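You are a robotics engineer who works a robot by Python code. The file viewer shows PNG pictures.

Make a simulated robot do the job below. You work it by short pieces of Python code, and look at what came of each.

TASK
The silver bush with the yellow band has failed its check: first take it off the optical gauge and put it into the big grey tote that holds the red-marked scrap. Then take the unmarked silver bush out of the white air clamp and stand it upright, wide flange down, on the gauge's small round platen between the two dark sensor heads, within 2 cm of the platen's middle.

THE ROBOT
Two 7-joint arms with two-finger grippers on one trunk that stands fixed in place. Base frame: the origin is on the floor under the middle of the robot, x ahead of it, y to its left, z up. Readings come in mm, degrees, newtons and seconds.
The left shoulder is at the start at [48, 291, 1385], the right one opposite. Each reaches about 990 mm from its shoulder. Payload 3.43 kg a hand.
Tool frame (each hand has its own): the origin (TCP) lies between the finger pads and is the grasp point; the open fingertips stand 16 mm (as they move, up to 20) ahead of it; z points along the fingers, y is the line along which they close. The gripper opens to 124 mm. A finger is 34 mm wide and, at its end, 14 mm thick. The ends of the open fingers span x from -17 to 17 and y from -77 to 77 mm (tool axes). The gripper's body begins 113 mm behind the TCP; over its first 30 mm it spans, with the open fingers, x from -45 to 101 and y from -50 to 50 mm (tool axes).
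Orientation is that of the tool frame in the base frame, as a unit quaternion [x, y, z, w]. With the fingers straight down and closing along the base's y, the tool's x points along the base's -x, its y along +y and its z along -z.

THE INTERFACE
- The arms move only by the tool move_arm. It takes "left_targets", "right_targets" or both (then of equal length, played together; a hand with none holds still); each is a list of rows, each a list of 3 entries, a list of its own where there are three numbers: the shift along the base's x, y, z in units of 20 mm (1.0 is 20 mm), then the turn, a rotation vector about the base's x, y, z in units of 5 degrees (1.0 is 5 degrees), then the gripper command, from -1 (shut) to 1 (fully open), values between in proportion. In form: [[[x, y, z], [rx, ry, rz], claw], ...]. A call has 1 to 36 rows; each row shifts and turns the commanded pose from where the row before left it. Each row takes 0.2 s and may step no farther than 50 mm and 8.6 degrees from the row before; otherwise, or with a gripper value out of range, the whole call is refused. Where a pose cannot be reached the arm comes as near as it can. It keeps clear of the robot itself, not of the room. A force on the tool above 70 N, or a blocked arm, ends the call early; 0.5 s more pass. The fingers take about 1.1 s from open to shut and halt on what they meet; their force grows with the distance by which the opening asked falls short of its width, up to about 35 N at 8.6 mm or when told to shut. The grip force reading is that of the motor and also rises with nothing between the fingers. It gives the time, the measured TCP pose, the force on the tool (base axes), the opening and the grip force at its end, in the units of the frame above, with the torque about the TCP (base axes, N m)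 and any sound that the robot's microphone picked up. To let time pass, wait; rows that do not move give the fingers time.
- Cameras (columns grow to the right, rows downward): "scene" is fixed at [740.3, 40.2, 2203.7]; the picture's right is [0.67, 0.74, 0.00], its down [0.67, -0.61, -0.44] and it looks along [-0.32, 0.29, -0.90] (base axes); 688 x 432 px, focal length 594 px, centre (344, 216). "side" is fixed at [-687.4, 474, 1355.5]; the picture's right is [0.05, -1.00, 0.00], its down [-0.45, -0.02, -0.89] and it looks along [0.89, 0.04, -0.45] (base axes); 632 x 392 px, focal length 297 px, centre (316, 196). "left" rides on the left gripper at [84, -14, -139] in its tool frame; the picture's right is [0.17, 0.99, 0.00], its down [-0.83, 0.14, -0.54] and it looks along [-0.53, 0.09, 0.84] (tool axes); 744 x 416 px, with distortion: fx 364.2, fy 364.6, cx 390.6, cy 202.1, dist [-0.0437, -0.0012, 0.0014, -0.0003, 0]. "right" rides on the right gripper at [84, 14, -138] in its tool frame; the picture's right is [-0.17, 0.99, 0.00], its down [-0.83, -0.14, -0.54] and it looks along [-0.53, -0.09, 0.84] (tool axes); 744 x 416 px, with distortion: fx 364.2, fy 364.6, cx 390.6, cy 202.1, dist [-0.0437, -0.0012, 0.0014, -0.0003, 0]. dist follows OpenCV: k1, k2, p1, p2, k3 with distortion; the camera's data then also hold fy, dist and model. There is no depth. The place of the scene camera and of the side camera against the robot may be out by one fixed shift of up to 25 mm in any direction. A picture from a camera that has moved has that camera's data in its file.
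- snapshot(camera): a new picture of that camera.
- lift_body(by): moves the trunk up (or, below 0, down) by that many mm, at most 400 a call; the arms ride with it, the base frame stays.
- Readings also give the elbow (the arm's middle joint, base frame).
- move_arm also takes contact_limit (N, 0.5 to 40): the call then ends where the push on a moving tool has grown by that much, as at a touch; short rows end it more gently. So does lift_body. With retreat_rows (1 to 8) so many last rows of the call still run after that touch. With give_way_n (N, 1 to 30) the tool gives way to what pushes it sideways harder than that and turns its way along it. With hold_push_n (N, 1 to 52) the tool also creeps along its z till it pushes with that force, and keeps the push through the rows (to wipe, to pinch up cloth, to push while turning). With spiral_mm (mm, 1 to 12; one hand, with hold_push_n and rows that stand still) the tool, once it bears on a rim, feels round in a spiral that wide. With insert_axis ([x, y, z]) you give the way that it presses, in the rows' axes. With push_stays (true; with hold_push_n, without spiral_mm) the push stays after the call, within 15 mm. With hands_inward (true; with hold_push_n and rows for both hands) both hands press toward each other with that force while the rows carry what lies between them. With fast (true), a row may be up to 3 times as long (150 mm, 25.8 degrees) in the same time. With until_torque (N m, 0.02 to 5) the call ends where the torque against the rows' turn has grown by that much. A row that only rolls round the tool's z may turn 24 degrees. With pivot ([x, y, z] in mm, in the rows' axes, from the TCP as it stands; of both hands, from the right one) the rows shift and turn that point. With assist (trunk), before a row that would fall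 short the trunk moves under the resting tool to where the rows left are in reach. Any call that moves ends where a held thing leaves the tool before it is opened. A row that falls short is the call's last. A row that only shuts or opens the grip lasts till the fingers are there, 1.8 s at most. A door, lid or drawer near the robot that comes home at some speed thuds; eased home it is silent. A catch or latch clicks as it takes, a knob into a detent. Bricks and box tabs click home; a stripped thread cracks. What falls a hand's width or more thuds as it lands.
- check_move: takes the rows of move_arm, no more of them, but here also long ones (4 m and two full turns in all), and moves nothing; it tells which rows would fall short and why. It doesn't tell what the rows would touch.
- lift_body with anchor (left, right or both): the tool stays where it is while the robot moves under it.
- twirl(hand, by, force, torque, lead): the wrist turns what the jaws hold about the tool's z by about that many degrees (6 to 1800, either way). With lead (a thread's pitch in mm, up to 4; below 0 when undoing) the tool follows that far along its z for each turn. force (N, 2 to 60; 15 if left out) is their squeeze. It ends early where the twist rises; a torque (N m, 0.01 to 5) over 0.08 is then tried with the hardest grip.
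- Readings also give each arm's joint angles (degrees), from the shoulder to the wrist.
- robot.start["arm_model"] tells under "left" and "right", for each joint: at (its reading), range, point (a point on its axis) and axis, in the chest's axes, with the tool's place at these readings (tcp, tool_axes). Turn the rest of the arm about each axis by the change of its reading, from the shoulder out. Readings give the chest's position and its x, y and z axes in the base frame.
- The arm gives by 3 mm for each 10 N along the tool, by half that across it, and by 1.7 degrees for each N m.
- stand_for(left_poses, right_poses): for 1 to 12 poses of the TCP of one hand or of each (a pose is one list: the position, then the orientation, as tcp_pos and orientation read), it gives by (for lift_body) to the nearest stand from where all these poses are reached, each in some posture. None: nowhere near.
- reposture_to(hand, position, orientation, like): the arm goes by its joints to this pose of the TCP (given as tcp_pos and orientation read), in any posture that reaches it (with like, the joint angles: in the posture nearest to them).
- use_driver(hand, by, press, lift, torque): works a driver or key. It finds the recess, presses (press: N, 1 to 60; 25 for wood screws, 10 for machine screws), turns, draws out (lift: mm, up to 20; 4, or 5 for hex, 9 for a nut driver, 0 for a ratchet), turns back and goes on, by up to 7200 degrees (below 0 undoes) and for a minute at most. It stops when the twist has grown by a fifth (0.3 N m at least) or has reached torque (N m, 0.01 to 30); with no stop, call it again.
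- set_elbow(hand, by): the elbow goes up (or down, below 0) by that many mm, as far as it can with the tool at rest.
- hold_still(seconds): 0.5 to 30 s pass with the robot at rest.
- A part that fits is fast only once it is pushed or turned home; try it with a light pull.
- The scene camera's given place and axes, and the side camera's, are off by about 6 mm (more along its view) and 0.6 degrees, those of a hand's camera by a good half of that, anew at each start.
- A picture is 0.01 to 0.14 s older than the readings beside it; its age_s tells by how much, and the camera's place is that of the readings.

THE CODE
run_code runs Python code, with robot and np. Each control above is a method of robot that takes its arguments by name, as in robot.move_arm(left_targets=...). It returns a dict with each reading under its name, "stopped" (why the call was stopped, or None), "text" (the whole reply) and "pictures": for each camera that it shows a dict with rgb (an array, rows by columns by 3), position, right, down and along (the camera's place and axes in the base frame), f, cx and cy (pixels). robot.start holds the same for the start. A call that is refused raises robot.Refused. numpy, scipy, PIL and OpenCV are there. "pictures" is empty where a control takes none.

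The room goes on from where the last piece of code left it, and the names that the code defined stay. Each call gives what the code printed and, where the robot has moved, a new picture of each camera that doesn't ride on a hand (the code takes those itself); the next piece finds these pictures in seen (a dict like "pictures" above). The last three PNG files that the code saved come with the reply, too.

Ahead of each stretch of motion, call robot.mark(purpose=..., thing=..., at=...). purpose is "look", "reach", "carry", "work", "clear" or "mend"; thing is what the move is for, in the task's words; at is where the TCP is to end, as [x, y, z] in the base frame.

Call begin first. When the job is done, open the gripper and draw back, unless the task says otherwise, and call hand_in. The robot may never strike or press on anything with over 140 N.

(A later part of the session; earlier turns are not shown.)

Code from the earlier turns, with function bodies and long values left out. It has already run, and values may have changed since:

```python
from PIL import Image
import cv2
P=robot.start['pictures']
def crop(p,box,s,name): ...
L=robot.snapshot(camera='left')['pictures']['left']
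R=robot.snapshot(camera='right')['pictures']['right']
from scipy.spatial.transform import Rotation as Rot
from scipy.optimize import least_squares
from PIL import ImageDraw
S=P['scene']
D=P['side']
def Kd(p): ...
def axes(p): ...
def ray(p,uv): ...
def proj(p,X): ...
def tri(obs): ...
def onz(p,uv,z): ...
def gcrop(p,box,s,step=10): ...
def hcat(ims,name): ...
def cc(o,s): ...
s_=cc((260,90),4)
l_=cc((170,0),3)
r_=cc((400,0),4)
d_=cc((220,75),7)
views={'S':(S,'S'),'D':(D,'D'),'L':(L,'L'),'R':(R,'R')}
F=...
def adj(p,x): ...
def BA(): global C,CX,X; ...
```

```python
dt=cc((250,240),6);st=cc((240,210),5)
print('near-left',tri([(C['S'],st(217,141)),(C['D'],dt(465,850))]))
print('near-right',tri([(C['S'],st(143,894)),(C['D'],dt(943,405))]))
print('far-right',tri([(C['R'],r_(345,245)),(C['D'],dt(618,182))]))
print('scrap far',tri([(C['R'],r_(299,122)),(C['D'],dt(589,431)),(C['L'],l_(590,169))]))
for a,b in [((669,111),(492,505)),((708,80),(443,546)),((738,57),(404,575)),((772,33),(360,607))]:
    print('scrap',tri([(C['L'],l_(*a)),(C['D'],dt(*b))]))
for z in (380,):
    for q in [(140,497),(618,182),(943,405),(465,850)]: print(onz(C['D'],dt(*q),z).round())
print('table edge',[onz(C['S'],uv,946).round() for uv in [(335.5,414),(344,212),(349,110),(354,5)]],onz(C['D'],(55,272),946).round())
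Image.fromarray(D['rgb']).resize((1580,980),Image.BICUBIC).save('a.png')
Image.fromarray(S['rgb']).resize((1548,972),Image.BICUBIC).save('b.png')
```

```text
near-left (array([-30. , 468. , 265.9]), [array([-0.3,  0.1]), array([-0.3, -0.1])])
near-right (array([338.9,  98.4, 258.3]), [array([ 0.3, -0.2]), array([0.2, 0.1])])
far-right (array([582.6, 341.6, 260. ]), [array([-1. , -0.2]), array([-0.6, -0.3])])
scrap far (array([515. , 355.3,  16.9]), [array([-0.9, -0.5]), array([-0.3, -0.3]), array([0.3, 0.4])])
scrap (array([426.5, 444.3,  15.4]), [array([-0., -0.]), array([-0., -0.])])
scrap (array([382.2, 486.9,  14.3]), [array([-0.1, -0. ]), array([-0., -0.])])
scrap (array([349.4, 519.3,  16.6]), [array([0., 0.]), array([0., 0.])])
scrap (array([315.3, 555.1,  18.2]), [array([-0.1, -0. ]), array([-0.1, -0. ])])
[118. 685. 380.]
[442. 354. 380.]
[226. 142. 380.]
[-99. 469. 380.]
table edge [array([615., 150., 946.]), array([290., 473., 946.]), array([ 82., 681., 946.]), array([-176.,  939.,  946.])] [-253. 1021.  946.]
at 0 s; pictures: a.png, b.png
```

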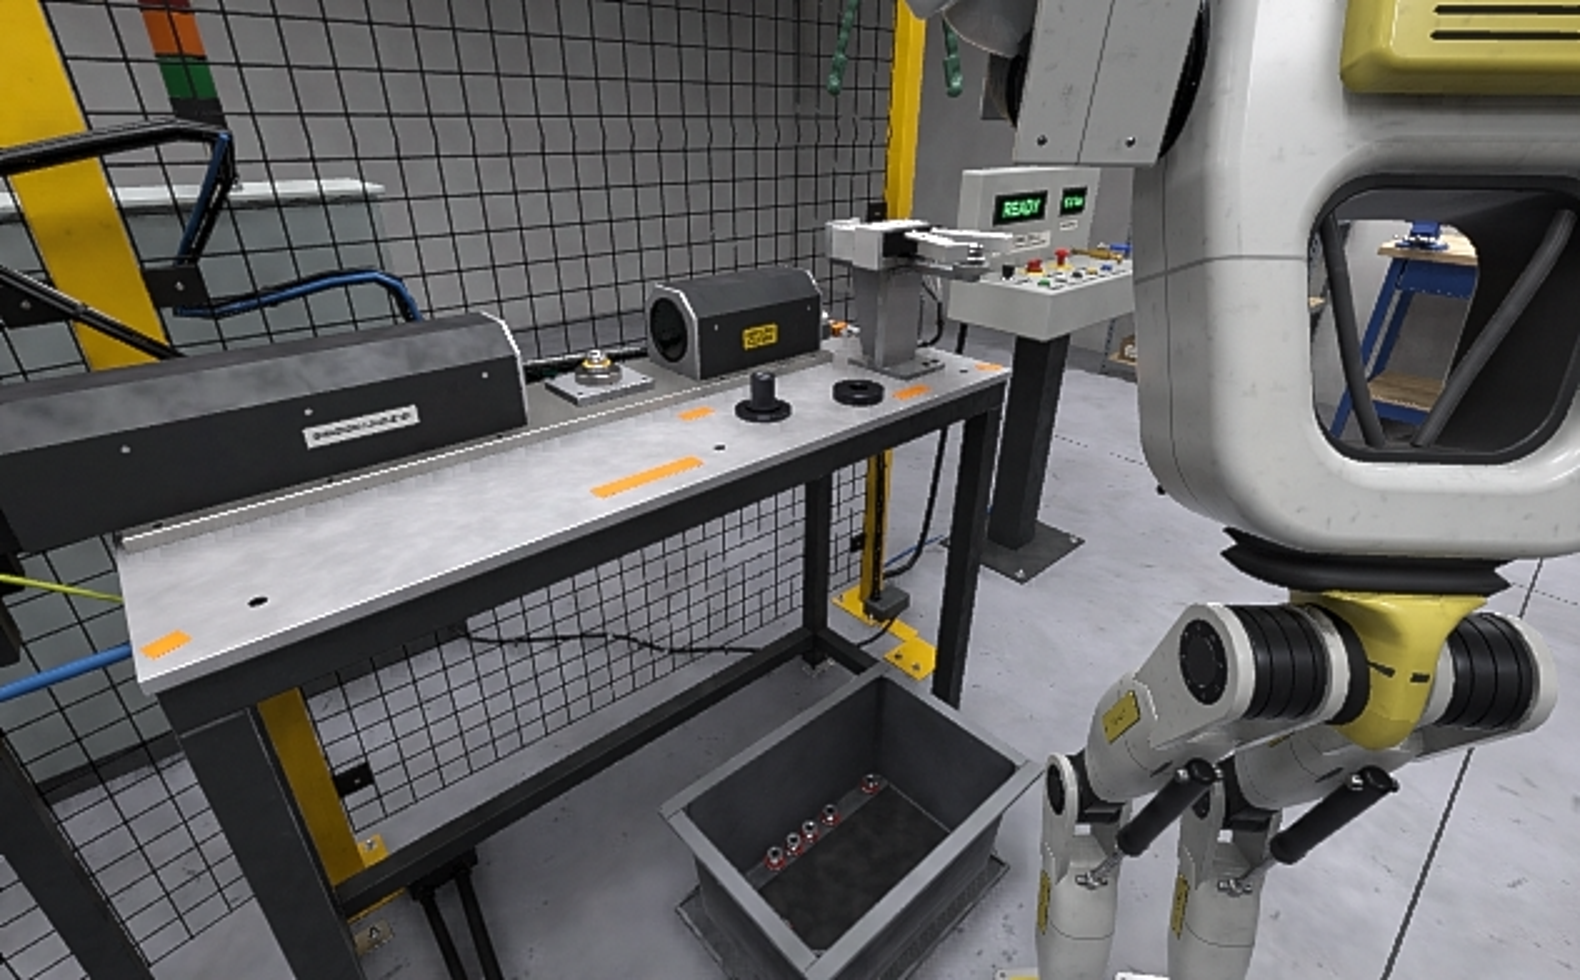

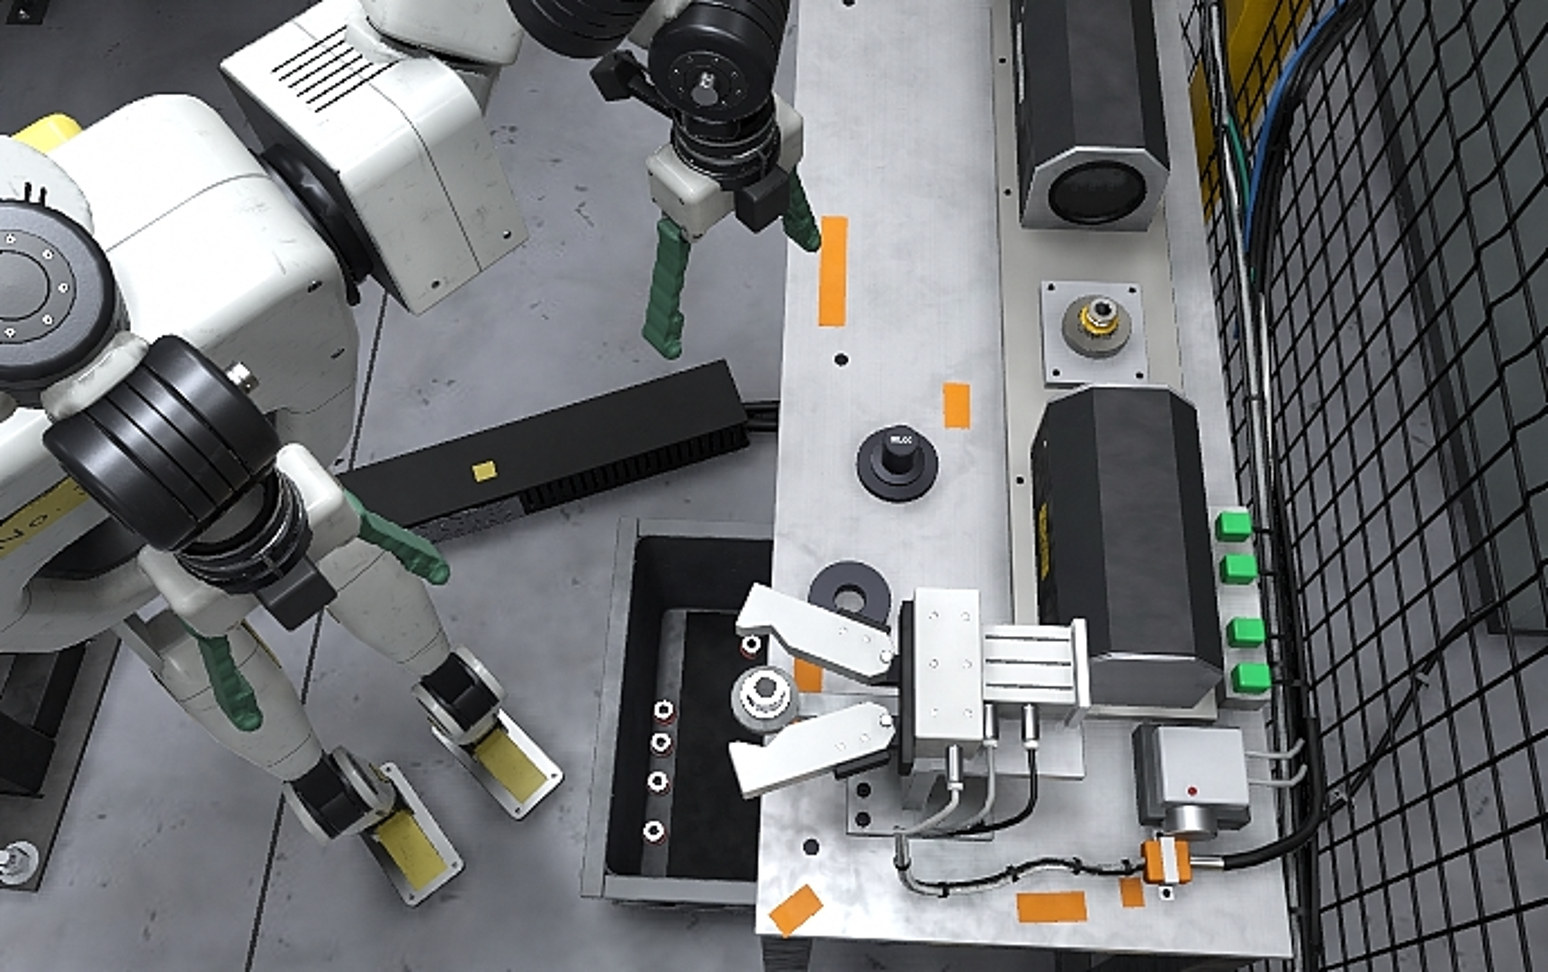

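```python
def Rdown(yaw,tilt=0): # tilt>0: fingers lean away from the robot along the yawed x
    return Rot.from_euler('z',yaw,degrees=True)*Rot.from_euler('y',-tilt,degrees=True)*Rot.from_quat([0,1,0,0])
def pose(p,Rr): return [float(a) for a in p]+[float(a) for a in Rr.as_quat()]
U=np.array([-1,1,0])/2**.5;V=np.array([1,1,0])/2**.5
def uv2(u,v,z): return u*U+v*V+np.array([0,0,z])
for nm,p,Rr in [('gauge',(405,832,1022),Rdown(45)),('gauge up',(405,832,1150),Rdown(45)),('clamp',(505,264,1174),Rdown(45)),('clamp0',(505,264,1174),Rdown(0)),('clamp-45',(505,264,1174),Rdown(-45))]+[('tote%d'%z,uv2(130,440,z),Rdown(45)) for z in (500,400,300,200,150,100,60,35)]:
    try:
        r=robot.stand_for(left_poses=[pose(p,Rr)]); print(nm,np.round(p),r['text'])
    except Exception as e: print(nm,e)
def row(d,rv,g): return [[float(a)/20 for a in d],[float(a)/5 for a in rv],float(g)]
r=robot.check_move(left_targets=[row((101,419,-236),(0,0,45),0),row((0,0,-128),(0,0,0),0)]);print(r['text'])
```

```text
gauge [ 405  832 1022] by: -100.0
gauge up [ 405  832 1150] by: -100.0
clamp [ 505  264 1174] by: 0.0
clamp0 [ 505  264 1174] by: 0.0
clamp-45 [ 505  264 1174] by: 0.0
tote500 [219. 403. 500.] by: -100.0
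tote400 [219. 403. 400.] by: -200.0
tote300 [219. 403. 300.] by: -300.0
tote200 [219. 403. 200.] by: -400.0
tote150 [219. 403. 150.] by: -400.0
tote100 [219. 403. 100.] by: -500.0
tote60 [219. 403.  60.] by: -500.0
tote35 [219. 403.  35.] by: -500.0
every row is in reach
at 0 s; pictures: scene, side
```

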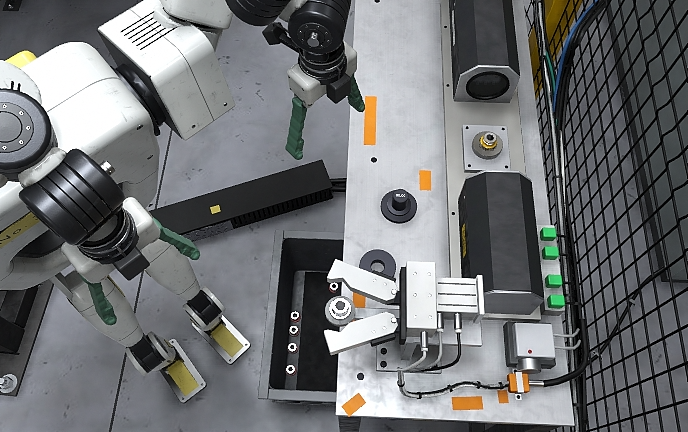

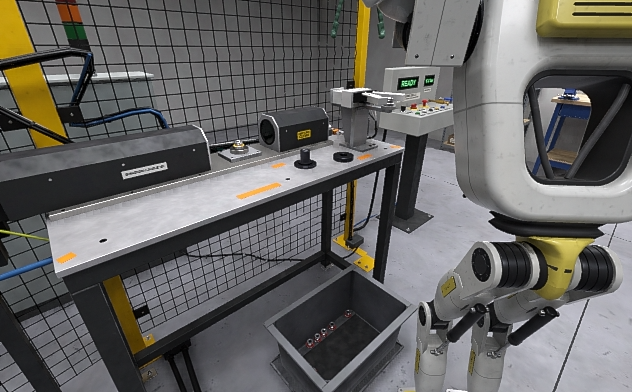

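```python
AM=robot.start['arm_model']
def fk(q,chest,hand='left'):
    m=AM[hand];Rm=np.eye(3);t=np.zeros(3);pts=[]
    for i in range(7):
        p=np.array(m['point'][i]);a=np.array(m['axis'][i]);pts.append(Rm@p+t)
        Ri=Rot.from_rotvec(a/np.linalg.norm(a)*np.radians(q[i]-m['at'][i])).as_matrix()
        t=t+Rm@(p-Ri@p);Rm=Rm@Ri
    pts.append(Rm@np.array(m['tcp'])+t)
    cp,ca=chest;A=np.array(ca).T
    return np.array(pts)@A.T+cp, A@Rm@np.array(m['tool_axes']).T
def chest_of(r): return (np.array(r['chest position']),np.array(r['chest axes']))
ch0=chest_of(robot.start);q0=np.array(robot.start['left_joint angles'])
pts,Rt=fk(q0,ch0);print(pts.round(),Rt.round(2))
print(fk(np.zeros(7),(np.zeros(3),np.eye(3)))[0].round(),fk(np.zeros(7),(np.zeros(3),np.eye(3)))[1].round(2))
rng_=np.array(AM['left']['range'])
def ik(p,Rr,chest,qs,w=0.02):
    def f(q):
        pts,Rt=fk(q,chest); return np.r_[pts[-1]-p,300*(Rot.from_matrix(Rt)*Rr.inv()).as_rotvec(),w*(q-qs)]
    o=least_squares(f,np.clip(qs,rng_[:,0]+.1,rng_[:,1]-.1),bounds=(rng_[:,0],rng_[:,1]),max_nfev=60)
    return o.x,np.linalg.norm(o.fun[:6])
def sim(way,q,chest,n=6):
    pts,Rt=fk(q,chest);p0=pts[-1];R0=Rot.from_matrix(Rt)
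    for p,Rr in way:
        p=np.array(p,float);rv=(Rr*R0.inv()).as_rotvec();em=0
        for k in range(1,n+1):
            q,e=ik(p0+(p-p0)*k/n,Rot.from_rotvec(rv*k/n)*R0,chest,q);em=max(e,em)
        pts,_=fk(q,chest);print(p.round(),q.round(),'err',round(em,1),'elbow',pts[3].round(),'v',round(pts[3]@V))
        p0,R0=p,Rr
    return q
q=sim([((405,832,1150),Rdown(45)),((405,832,1022),Rdown(45)),((405,832,1100),Rdown(45)),(uv2(300,430,1080),Rdown(45)),(uv2(260,410,800),Rdown(45)),(uv2(200,410,500),Rdown(45))],q0,ch0)
```

```text
[[  48.  216. 1385.]
 [  48.  291. 1385.]
 [  32.  365. 1473.]
 [  23.  526. 1691.]
 [ 251.  371. 1675.]
 [ 304.  413. 1631.]
 [ 304.  413. 1576.]
 [ 304.  413. 1386.]] [[-1.  0. -0.]
 [ 0.  1.  0.]
 [ 0.  0. -1.]]
[[  20.  216.    0.]
 [  20.  291.    0.]
 [  20.  291. -115.]
 [  52.  291. -385.]
 [  20.  291. -660.]
 [  20.  291. -740.]
 [  20.  291. -795.]
 [  20.  291. -985.]] [[-1. -0. -0.]
 [-0.  1. -0.]
 [ 0.  0. -1.]]
[ 405.  832. 1150.] [-19. 123.  -7.  59. -58.  46. 127.] err 0.0 elbow [ 198.  617. 1528.] v 577
[ 405.  832. 1022.] [-37. 117.   3.  59. -46.  39. 135.] err 0.0 elbow [ 209.  635. 1459.] v 597
[ 405.  832. 1100.] [-24. 120.  -4.  60. -54.  42. 130.] err 0.0 elbow [ 199.  627. 1502.] v 584
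[  92.  516. 1080.] [ 11. 143. -76. 144.  -1.   4. 146.] err 42.4 elbow [  94.  546. 1672.] v 452
[106. 474. 800.] [ -5.  86. -51. 127. -20. -39. 145.] err 35.3 elbow [  46.  674. 1330.] v 509
[148. 431. 500.] [ 14.  40. -58.  63. -17. -25. 117.] err 0.0 elbow [  39.  515. 1071.] v 392
at 0 s; pictures: none, as the robot has not moved
```

```python
def uvz(p): p=np.array(p);return np.array([p@U,p@V,p[2]]).round(1)
sb=cc((0,0),2.25);db=cc((0,0),2.5)
print('ybush',uvz(X['ybush']),'cbush',uvz(X['cbush']))
for nm,a,b in [('Rhead top near corner',s_(902,328),d_(362,290)),('Rhead top far',s_(1038,328),d_(298,268)),('Lhead top near',sb(1062,148),db(497,320))]:
    t=tri([(C['S'],a),(C['D'],b)]);print(nm,uvz(t[0]),t[1])
for q in [(270,752),(322,750),(360,790),(256,962),(322,968),(358,932)]:
    print('jaw',uvz(onz(C['S'],s_(*q),1182))-uvz(X['cbush']))
def width(p,a,b,z): return np.linalg.norm(onz(p,a,z)-onz(p,b,z)).round(1)
k=cc((310,275),8)
print('seat',width(C['S'],k(120,287),k(362,287),1146),'flange',width(C['S'],k(150,270),k(332,270),1150),'top',width(C['S'],k(183,243),k(302,243),1174))
k=cc((455,115),8)
print('platen',width(C['S'],k(137,230),k(384,230),995),'band',width(C['S'],k(200,210),k(338,210),1008),'top',width(C['S'],k(232,179),k(332,179),1022))
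print(robot.move_arm.__doc__)
```

```text
ybush [ 304.2  876.5 1022.4] cbush [-170.   543.8 1173.6]
Rhead top near corner [ 165.4  842.7 1100.3] [array([ 0.7, -0.9]), array([0.5, 0.3])]
Rhead top far [ 164.5  913.  1102.6] [array([-0.1,  0.1]), array([-0.1, -0.1])]
Lhead top near [ 457.3  829.5 1102.7] [array([ 1.3, -2.4]), array([1.6, 1.1])]
jaw [ 48.4 -25.2   8.4]
jaw [50.4 -1.5  8.4]
jaw [32.  16.6  8.4]
jaw [-49.2 -26.    8.4]
jaw [-50.7   3.1   8.4]
jaw [-33.9  18.2   8.4]
seat 55.8 flange 41.9 top 26.8
platen 74.5 band 41.3 top 29.6
None
at 0 s; pictures: none, as the robot has not moved
```

```python
from scipy.interpolate import CubicSpline, PchipInterpolator
last=robot.start
def g_of(mm): return mm/62-1
def cur(): return np.array(last['left_tcp_pos']),Rot.from_quat(last['left_orientation'])
def path_rows(pts,R1,g0,g1,vmax=44,blend=0,nmin=3,rots=None):
    p0,R0=cur();W=np.array([p0]+[np.array(p,float) for p in pts])
    # polyline with rounded corners
    Q=[W[0]];T=[0.]
    for i in range(1,len(W)-1):
        a=W[i-1]-W[i];b=W[i+1]-W[i];bl=blend[i-1] if np.ndim(blend) else blend
        la,lb=np.linalg.norm(a),np.linalg.norm(b);ra=min(bl,la*(.5 if i>1 else .9));rb=min(bl,lb*(.5 if i<len(W)-2 else .9))
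        for t in np.linspace(0,1,15):
            Q.append(W[i]+(1-t)**2*a/la*ra+t**2*b/lb*rb);T.append(i-(1-t)**2*ra/la+t**2*rb/lb)
    Q.append(W[-1]);T.append(len(W)-1);Q=np.array(Q)
    s=np.r_[0,np.cumsum(np.linalg.norm(np.diff(Q,axis=0),axis=1))]
    from scipy.spatial.transform import Slerp
    n=nmin
    while True:
        tt=(np.arange(n)+.5)/n;ramp=min(.5,3/n);vel=np.sin(np.pi/2*np.clip(np.minimum(tt,1-tt)/ramp,0,1));f=np.r_[0,np.cumsum(vel)]/vel.sum();f=np.clip(f,0,1)
        Pp=np.array([np.interp(f*s[-1],s,Q[:,k]) for k in range(3)]).T
        if rots is None: Rs=Slerp([0,1],Rot.concatenate([R0,R1]))(f)
        else: Rs=Slerp(np.arange(len(W)),Rot.concatenate([R0]+rots))(np.interp(f*s[-1],s,T))
        d=np.diff(Pp,axis=0);rv=np.degrees((Rs[1:]*Rs[:-1].inv()).as_rotvec())
        if np.linalg.norm(d,axis=1).max()<=vmax and np.linalg.norm(rv,axis=1).max()<=8: break
        n+=1
    global plan
    plan=[(Pp[i],Rs[i]) for i in range(1,n+1)]
    return [row(d[i],rv[i],g0+(g1-g0)*min(1,(i+1)/(0.7*n))) for i in range(n)]
def show(r):
    print('stopped',r['stopped'])
    for k in ['time','left_tcp_pos','left_orientation','left_force','left_ft_torque','left_opening','left_finger_force','left_joint angles','left_elbow','right_tcp_pos','right_elbow','chest position','chest axes','trunk travel left (down, up)']:
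        if k in r: print(' ',k,np.array(r[k]).tolist())
    for k in r:
        if 'sound' in k or 'heard' in k: print(k,r[k])
def go(rows,**kw):
    global last
    last=robot.move_arm(left_targets=rows,**kw);show(last);return last
tgt=[404,832,1105]
rows=path_rows([(395,800,1230),tgt],Rdown(45),1,g_of(72),blend=120)
print(len(rows),robot.check_move(left_targets=rows)['text'])
robot.mark(purpose='reach',thing='silver bush with the yellow band',at=[404,832,1022])
go(rows)
L1=robot.snapshot(camera='left')['pictures']['left']
Image.fromarray(L1['rgb']).resize((1488,832),Image.BICUBIC).save('a.png')
print({n:proj(adj(L1,CX['L']),X[n]).round(1) for n in ['g1','g2','g3','g4','ybush']})
```

```text
15 every row is in reach
stopped None
  time 3.5
  left_tcp_pos [404.7, 831.7, 1103.5]
  left_orientation [-0.381, 0.925, 0.0, -0.001]
  left_force [-0.4, -0.4, 0.1]
  left_ft_torque [-0.01, 0.0, 0.01]
  left_opening 72.1
  left_finger_force 0.1
  left_joint angles [-24.9, 119.3, -1.7, 58.6, -56.4, 42.2, 128.0]
  left_elbow [201.8, 627.0, 1500.5]
  right_tcp_pos [351.4, 42.5, 1428.1]
  right_elbow [237.1, -239.4, 1717.4]
  chest position [28.9, 0.3, 1391.4]
  chest axes [[0.9496, 0.0, -0.3135], [0.0, 1.0, 0.0], [0.3135, 0.0, 0.9496]]
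  trunk travel left (down, up) [-532.0, 59.0]
{'g1': array([478.6,  67.6]), 'g2': array([448.3, 177.2]), 'g3': array([324.6,  42. ]), 'g4': array([317. , 158.4]), 'ybush': array([393.6, 135.4])}
at 4 s; pictures: scene, side, a.png
```

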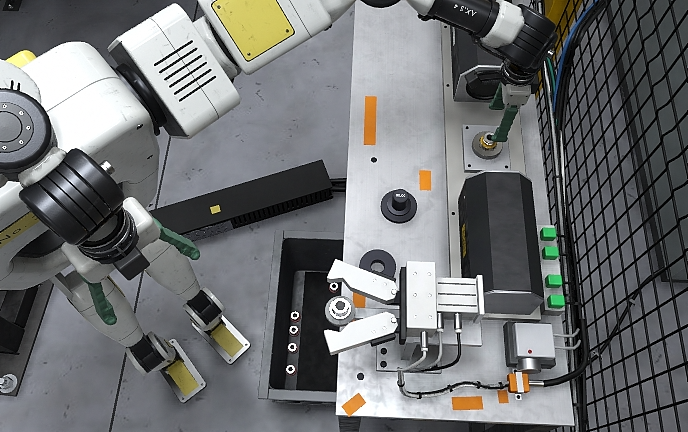

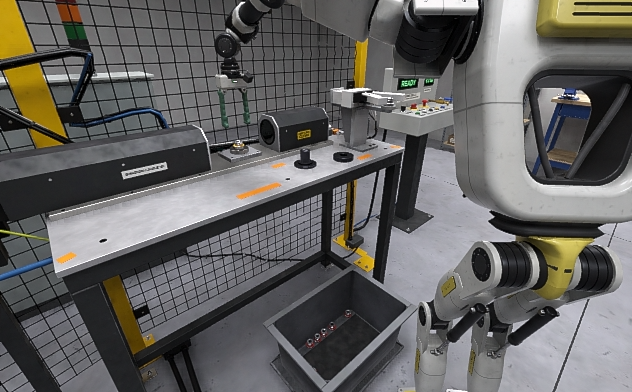

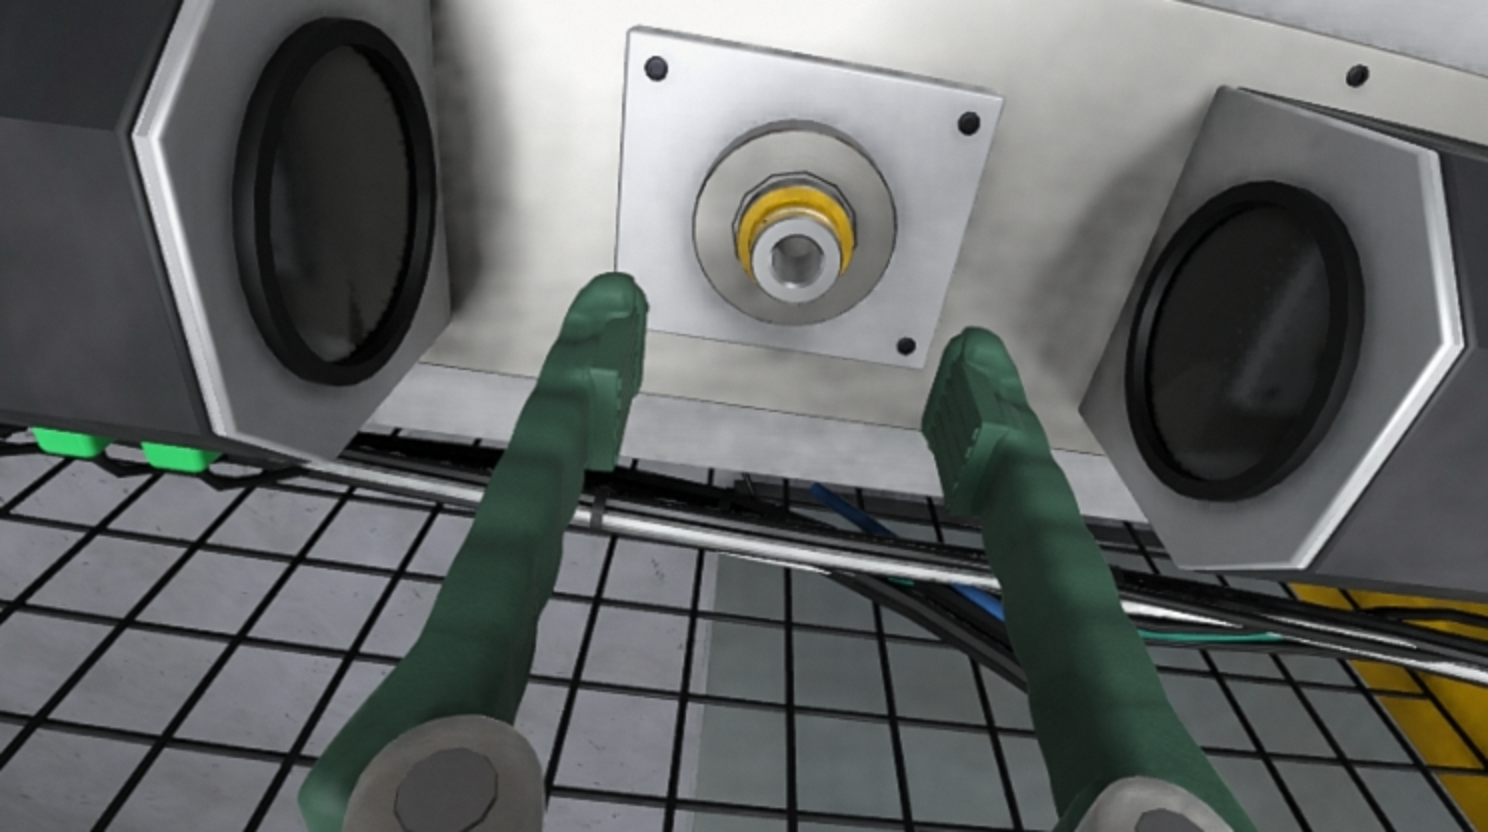

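```python
h=cc((0,0),2)
views['L1']=(L1,'L')
F['g1']['L1']=h(968.5,123);F['g2']['L1']=h(906,346);F['g3']['L1']=h(656,68.5);F['ybush']['L1']=h(797,261)
BA()
S1=seen['scene'];D1=seen['side']
hcat([gcrop(L1,(335,50,460,175),7),gcrop(D1,(210,100,265,170),12)],'a.png')
```

```text
cost 11.900659549296082 {'S': array([13.52, -3.48,  2.09, -0.03,  0.08, -0.16]), 'D': array([-6.57, -2.73,  9.48,  0.27, -0.2 ,  0.5 ]), 'L': array([-3.8 , -1.07, -6.47, -0.14, -0.2 , -0.08]), 'R': array([ 0.42,  0.08,  1.94, -0.11, -0.08, -0.01])}
hole1 [229.5 619.6 950.9] [2.2 1.7 4.4] {'S': [0.3, 0.2], 'L': [-0.1, -0.1], 'D': [-0.0, 0.2]}
hole2 [589.4 237.2 950.8] [3.4 2.4 4.4] {'S': [0.0, 0.1], 'R': [0.1, -0.1], 'D': [0.1, 0.3]}
tape1 [354.3 671.4 950.7] [2.5 1.8 4.4] {'S': [-0.1, -0.1], 'L': [-0.1, 0.1], 'D': [-0.1, -0.0]}
tape2 [474.9 339.8 950.8] [3.  2.  4.4] {'L': [0.0, 0.1], 'R': [-0.1, -0.1], 'D': [0.0, 0.0]}
tape3 [621.1 188.9 950.8] [3.5 2.5 4.4] {'S': [0.1, -0.1], 'R': [-0.2, -0.0], 'D': [-0.0, -0.1]}
tape4 [137.1 695.  950.6] [2.9 2.3 4.4] {'S': [0.1, -0.6], 'D': [0.6, -0.2]}
pivL [ 550.8  347.9 1189.6] [2.8 2.1 3.7] {'S': [0.1, 0.4], 'L': [-0.2, -0.0], 'R': [0.3, -0.2]}
pivR [ 587.8  311.2 1189. ] [2.9 2.1 3.7] {'S': [-0.0, 0.2], 'L': [-0.0, 0.1], 'R': [0.1, -0.1]}
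b1 [ 553.3  398.4 1196.1] [2.8 2.1 3.7] {'S': [0.1, -0.3], 'L': [-0.1, -0.1], 'R': [-0.1, 0.1]}
b2 [ 571.7  416.7 1196.1] [2.8 2.1 3.7] {'S': [0.0, 0.0], 'L': [-0.1, 0.1], 'R': [0.1, -0.1]}
b3 [ 581.6  369.7 1196.1] [2.9 2.1 3.7] {'S': [0.1, -0.2], 'L': [0.0, -0.2], 'R': [-0.2, 0.2]}
b4 [ 599.9  388.3 1196.1] [2.9 2.1 3.7] {'S': [-0.2, 0.0], 'L': [0.1, 0.0], 'R': [0.0, 0.1]}
b5 [ 609.9  341.7 1196.1] [3.  2.2 3.7] {'S': [0.1, -0.1], 'L': [-0.0, 0.0], 'R': [-0.1, -0.0]}
b6 [ 628.1  360.1 1196.1] [3.  2.2 3.7] {'S': [0.0, 0.2], 'L': [0.1, -0.0], 'R': [0.0, -0.1]}
jawtip [ 432.9  314.6 1185.3] [2.4 1.9 3.6] {'S': [-0.1, -0.2], 'L': [0.1, -0.1], 'R': [-0.1, 0.2]}
bs [465.9 646.6 969.2] [2.8 2.1 4.9] {'S': [0.0, -0.0], 'L': [-0.0, -0.0]}
corner [611.5 148.6 948.7] [3.5 2.7 4.8] {'S': [-0.0, 0.1], 'R': [0.3, -0.0], 'D': [0.6, 0.1]}
g1 [332.  835.9 986. ] [2.2 1.8 4.4] {'S': [-0.0, 0.2], 'L': [0.1, 0.0], 'D': [0.1, -0.1], 'L1': [0.0, -0.0]}
g2 [394.2 898.3 986. ] [2.4 2.1 4.4] {'S': [-0.2, 0.1], 'L': [0.1, -0.1], 'L1': [-0.0, 0.1]}
g3 [408.4 759.8 986. ] [2.5 1.7 4.4] {'S': [-0.3, -0.0], 'L': [-0.2, -0.1], 'D': [-0.2, -0.2], 'L1': [-0.0, 0.1]}
g4 [470.7 822.4 986. ] [2.8 2.1 4.4] {'S': [0.0, -0.0], 'L': [-0.0, -0.0]}
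ybush [ 401.   829.4 1026.3] [2.5 2.  4.5] {'S': [-0.0, 0.1], 'L': [0.3, 0.3], 'D': [-0.1, 0.3], 'L1': [-0.0, -0.1]}
cbush [ 501.7  262.5 1176.7] [2.7 2.1 3.8] {'S': [-0.1, 0.0], 'R': [-0.1, 0.0], 'D': [-0.9, -0.2]}
at 4 s; pictures: a.png
```

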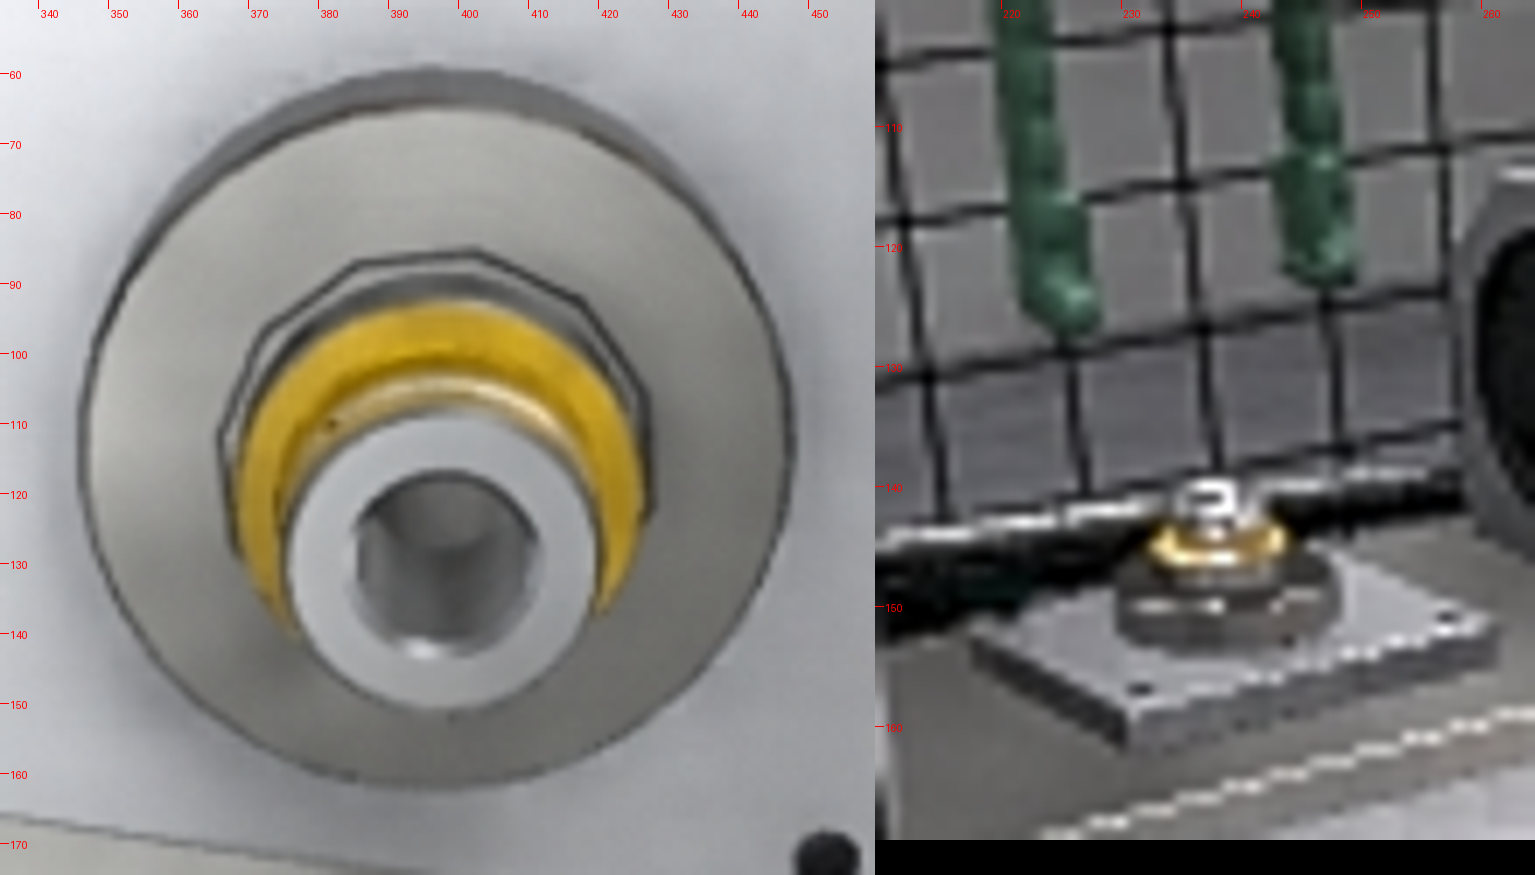

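```python
p,Rr=cur();M=Rr.as_matrix()
for sgn in (1,-1):
    t=p+M@np.array([0,sgn*41,19]);print(t.round(1),proj(C['D'],t).round(1),proj(C['S'],t).round(1),proj(C['L1'],t).round(1),proj(L1,t).round(1))
k=cc((335,50),7)
def fitc(cam,pts,cxy,z0,r0):
    def f(x): return [np.linalg.norm(onz(cam,q,x[0])[:2]-cxy)-x[1] for q in pts]
    o=least_squares(f,[z0,r0]);return o.x.round(1),o.fun.round(1)
gc=np.mean([X[n] for n in ['g1','g2','g3','g4']],0);print(gc)
print('platen',fitc(C['L1'],[k(440,104),k(84,440),k(790,440),k(440,790)],gc[:2],998,37))
print('flange top',fitc(C['L1'],[k(440,302),k(237,510),k(644,510),k(290,632),k(603,618)],gc[:2],1005,21))
print('top',fitc(C['L1'],[k(440,408),k(286,560),k(598,560),k(440,709)],gc[:2],1026,14))
hcat([gcrop(S1,(465,70,535,170),8),gcrop(L1,(270,120,530,270),4)],'a.png')
```

```text
[ 375.8  860.8 1084.5] [225.2 126.7] [495.9 108.4] [474.2 190.2] [471.1 186.9]
[ 433.5  802.6 1084.5] [245.2 123.3] [498.2 138.4] [316.8 167. ] [307.7 162.6]
[401.31653456 829.06722349 985.97154606]
platen (array([1001.3,   35.4]), array([ 0.1, -0.3,  0.2,  0. ]))
flange top (array([1011.7,   19.8]), array([ 0.1, -0.5,  0.4, -0.4,  0.4]))
top (array([1026.7,   14.4]), array([ 0.1, -0.4,  0.1,  0.1]))
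at 4 s; pictures: a.png
```

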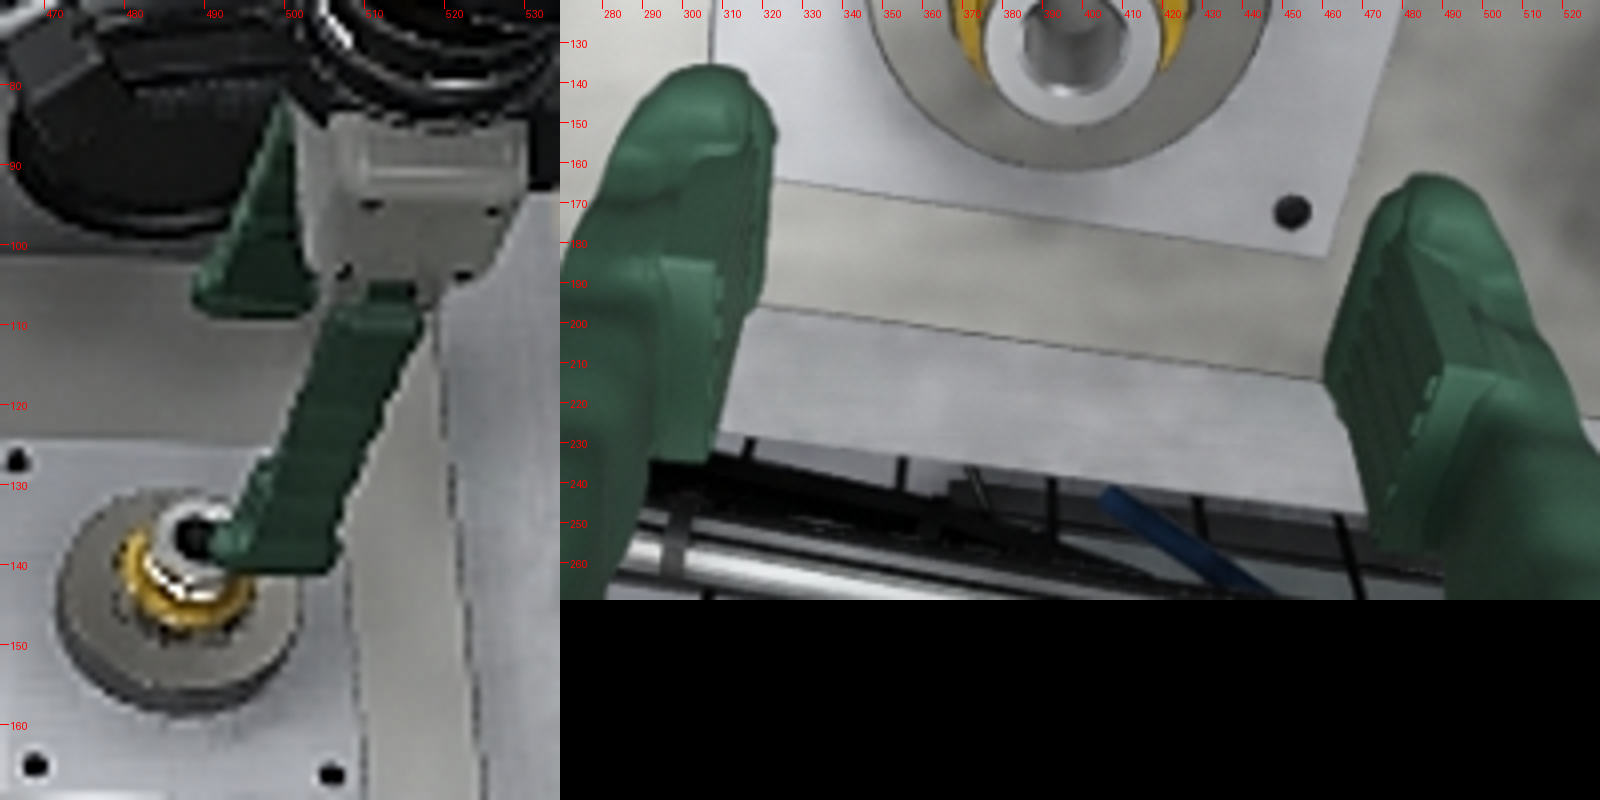

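```python
robot.mark(purpose='reach',thing='silver bush with the yellow band',at=[401,829.5,1031])
rows=path_rows([(401.2,829.4,1031)],Rdown(45),g_of(72),g_of(56),vmax=26)
go(rows)
L2=robot.snapshot(camera='left')['pictures']['left'];D2=robot.snapshot(camera='side')['pictures']['side']
Image.fromarray(L2['rgb']).resize((1488,832),Image.BICUBIC).save('a.png')
hcat([gcrop(L2,(300,120,490,280),5),gcrop(D2,(210,115,265,170),12)],'b.png')
print({n:proj(adj(L2,CX['L']),X[n]).round(1) for n in ['g1','g2','g3','g4','ybush']})
```

```text
stopped None
  time 4.7
  left_tcp_pos [400.9, 830.2, 1032.6]
  left_orientation [-0.385, 0.923, 0.0, 0.0]
  left_force [0.7, -0.1, -0.2]
  left_ft_torque [-0.01, -0.03, 0.02]
  left_opening 56.4
  left_finger_force 0.0
  left_joint angles [-34.4, 115.6, 4.2, 59.3, -49.5, 37.6, 132.5]
  left_elbow [198.9, 637.1, 1460.4]
  right_tcp_pos [351.6, 42.5, 1428.0]
  right_elbow [237.1, -239.4, 1717.4]
  chest position [29.1, 0.3, 1391.4]
  chest axes [[0.9495, 0.0, -0.3138], [0.0, 1.0, 0.0], [0.3138, 0.0, 0.9495]]
  trunk travel left (down, up) [-532.0, 59.0]
{'g1': array([509.3,  91.1]), 'g2': array([463.6, 225.5]), 'g3': array([301.6,  54.4]), 'g4': array([295.5, 202.4]), 'ybush': array([395.1, 186.9])}
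at 5 s; pictures: scene, side, a.png, b.png
```

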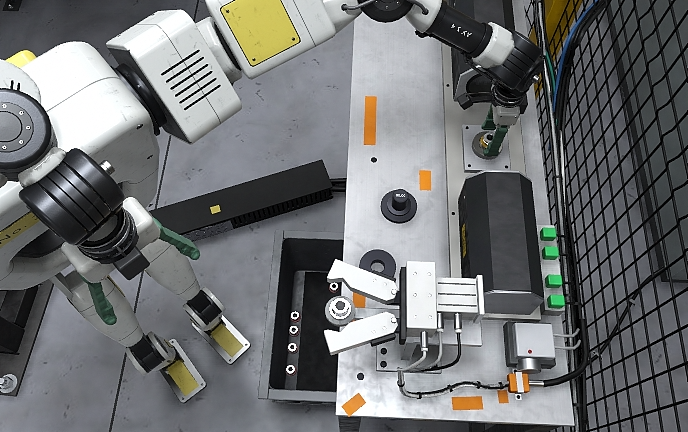

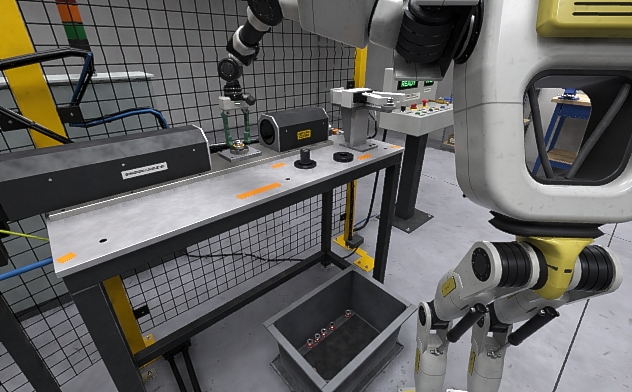

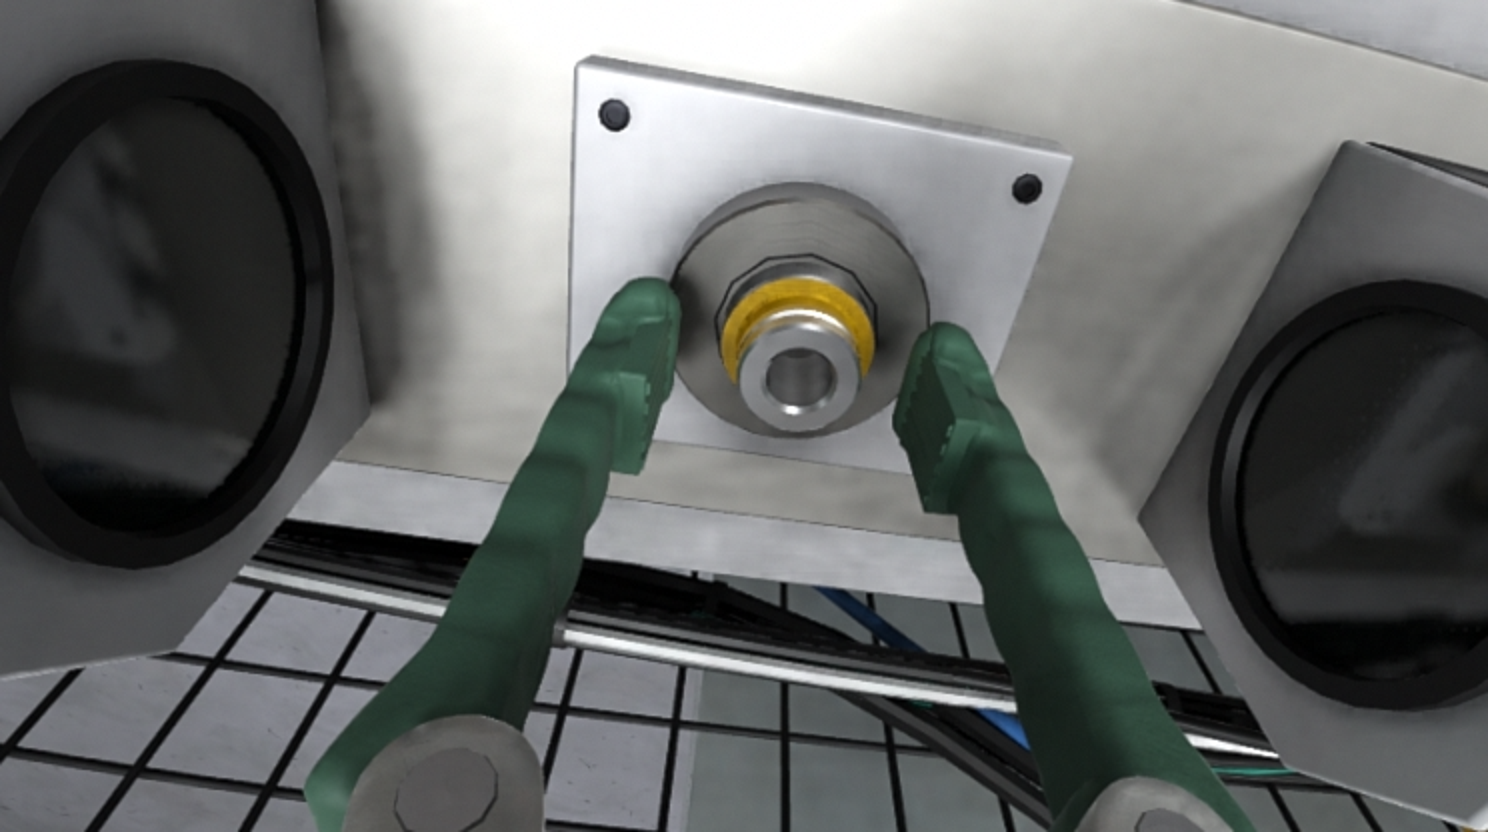

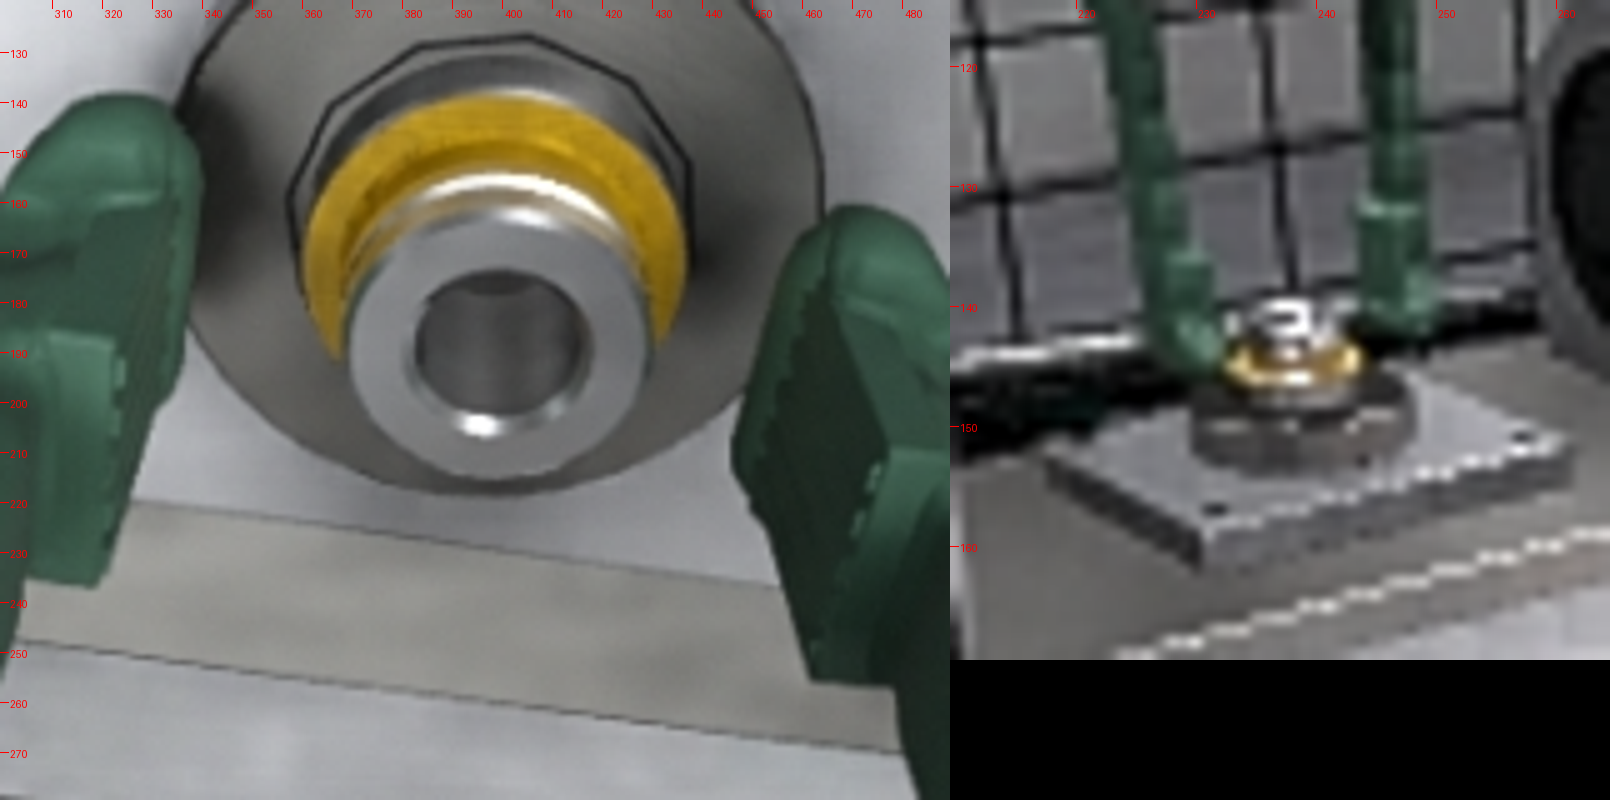

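```python
views['L2']=(L2,'L')
F['g1']['L2']=h(1027,188);F['g3']['L2']=h(614,115);F['ybush']['L2']=h(799.5,379)
import io,contextlib
with contextlib.redirect_stdout(io.StringIO()) as b: BA()
print('\n'.join(l for l in b.getvalue().split('\n') if l.startswith(('cost','g','yb','cb','hole'))))
gc=np.mean([X[n] for n in ['g1','g2','g3','g4']],0);print(gc)
k=cc((300,120),5)
print('platen',fitc(C['L2'],[h(800,198),h(800,437),h(927,310),h(676,290)],gc[:2],998,37))
print('flange top',fitc(C['L2'],[k(500,88),k(303,260),k(689,260),k(340,358),k(656,350)],X['ybush'][:2],1005,21))
print('flange bottom',[np.linalg.norm(onz(C['L2'],k(500,55),z)[:2]-X['ybush'][:2]).round(1) for z in (998,1000,1002,1004)])
print('top',fitc(C['L2'],[k(500,207),k(349,345),k(651,345),k(500,479)],X['ybush'][:2],1026,14))
```

```text
cost 31.763175737528297 {'S': array([ 8.6 , -3.07,  1.95, -0.04, -0.18, -0.09]), 'D': array([-4.33, -3.88, 10.2 ,  0.18, -0.09,  0.4 ]), 'L': array([-7.81, -0.96, -6.11,  0.11, -0.55, -0.16]), 'R': array([ 0.55,  0.55,  2.68, -0.01, -0.16, -0.11])}
hole1 [231.9 619.3 953.1] [2.6 1.7 4.3] {'S': [0.2, 0.3], 'L': [0.0, -0.1], 'D': [0.0, 0.2]}
hole2 [590.7 237.5 953.1] [3.5 2.5 4.3] {'S': [0.0, 0.1], 'R': [0.1, -0.1], 'D': [0.1, 0.3]}
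g1 [334.1 835.8 989. ] [2.6 1.8 4.2] {'S': [0.1, 0.2], 'L': [0.0, 0.2], 'D': [0.1, -0.1], 'L1': [1.8, 0.6], 'L2': [-0.4, -0.5]}
g2 [396.3 897.1 989. ] [2.7 2.1 4.2] {'S': [-0.3, 0.4], 'L': [-0.9, -0.1], 'L1': [0.2, 0.3]}
g3 [410.2 760.4 988.9] [2.8 1.8 4.2] {'S': [-0.0, -0.3], 'L': [0.3, -0.1], 'D': [-0.3, -0.2], 'L1': [1.3, 0.9], 'L2': [-2.7, -0.5]}
g4 [472.6 822.6 989. ] [3.1 2.3 4.2] {'S': [0.2, -0.1], 'L': [-0.1, -0.2]}
ybush [ 402.2  828.6 1029.8] [2.8 1.9 4. ] {'S': [-0.3, -0.0], 'L': [0.2, 0.0], 'D': [0.0, 0.3], 'L1': [1.8, 0.1], 'L2': [-0.8, -0.1]}
cbush [ 502.5  262.1 1178.8] [2.9 2.3 3.8] {'S': [-0.1, -0.0], 'R': [-0.1, 0.0], 'D': [-0.8, -0.2]}
[403.29482888 828.99419182 988.95817847]
platen (array([1003.2,   34.5]), array([ 1. ,  0.1,  1.1, -2.3]))
flange top (array([1014.2,   19.3]), array([ 0. , -0.5,  0.6, -0.6,  0.4]))
flange bottom [np.float64(16.2), np.float64(17.0), np.float64(17.8), np.float64(18.6)]
top (array([1030.3,   14.4]), array([ 0.4, -0.8,  0.1,  0.3]))
at 5 s; pictures: none, as the robot has not moved
```

```python
go([row((0,0,0),(0,0,0),-1)])
print(last['text'][-300:])
grasp1=cur()[0]
L3=robot.snapshot(camera='left')['pictures']['left'];D3=robot.snapshot(camera='side')['pictures']['side']
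hcat([gcrop(L3,(300,100,490,280),5),gcrop(D3,(210,115,265,170),12)],'b.png')
```

```text
stopped None
  time 5.5
  left_tcp_pos [401.0, 830.3, 1032.6]
  left_orientation [-0.385, 0.923, 0.001, 0.001]
  left_force [-0.4, -0.2, 0.5]
  left_ft_torque [0.02, 0.03, 0.0]
  left_opening 30.0
  left_finger_force 35.0
  left_joint angles [-34.3, 115.6, 4.2, 59.3, -49.5, 37.5, 132.5]
  left_elbow [198.9, 637.1, 1460.4]
  right_tcp_pos [351.8, 42.6, 1427.7]
  right_elbow [236.3, -242.1, 1718.9]
  chest position [29.3, 0.3, 1391.3]
  chest axes [[0.9494, 0.0, -0.314], [0.0, 1.0, 0.0], [0.314, 0.0, 0.9494]]
  trunk travel left (down, up) [-532.0, 59.0]
9.5, -2.6, -98.9, 90.8, -74.4, 60.7, -172.4]
right_elbow: [236.3, -242.1, 1718.9]
left joints allow a turn about the tool's z of: [360.0, -50.0]
trunk travel left (down, up): [-532.0, 59.0]
chest position: [29.3, 0.3, 1391.3]
chest axes: [[0.9494, 0.0, -0.314], [0.0, 1.0, 0.0], [0.314, 0.0, 0.9494]]
at 5 s; pictures: scene, side, b.png
```

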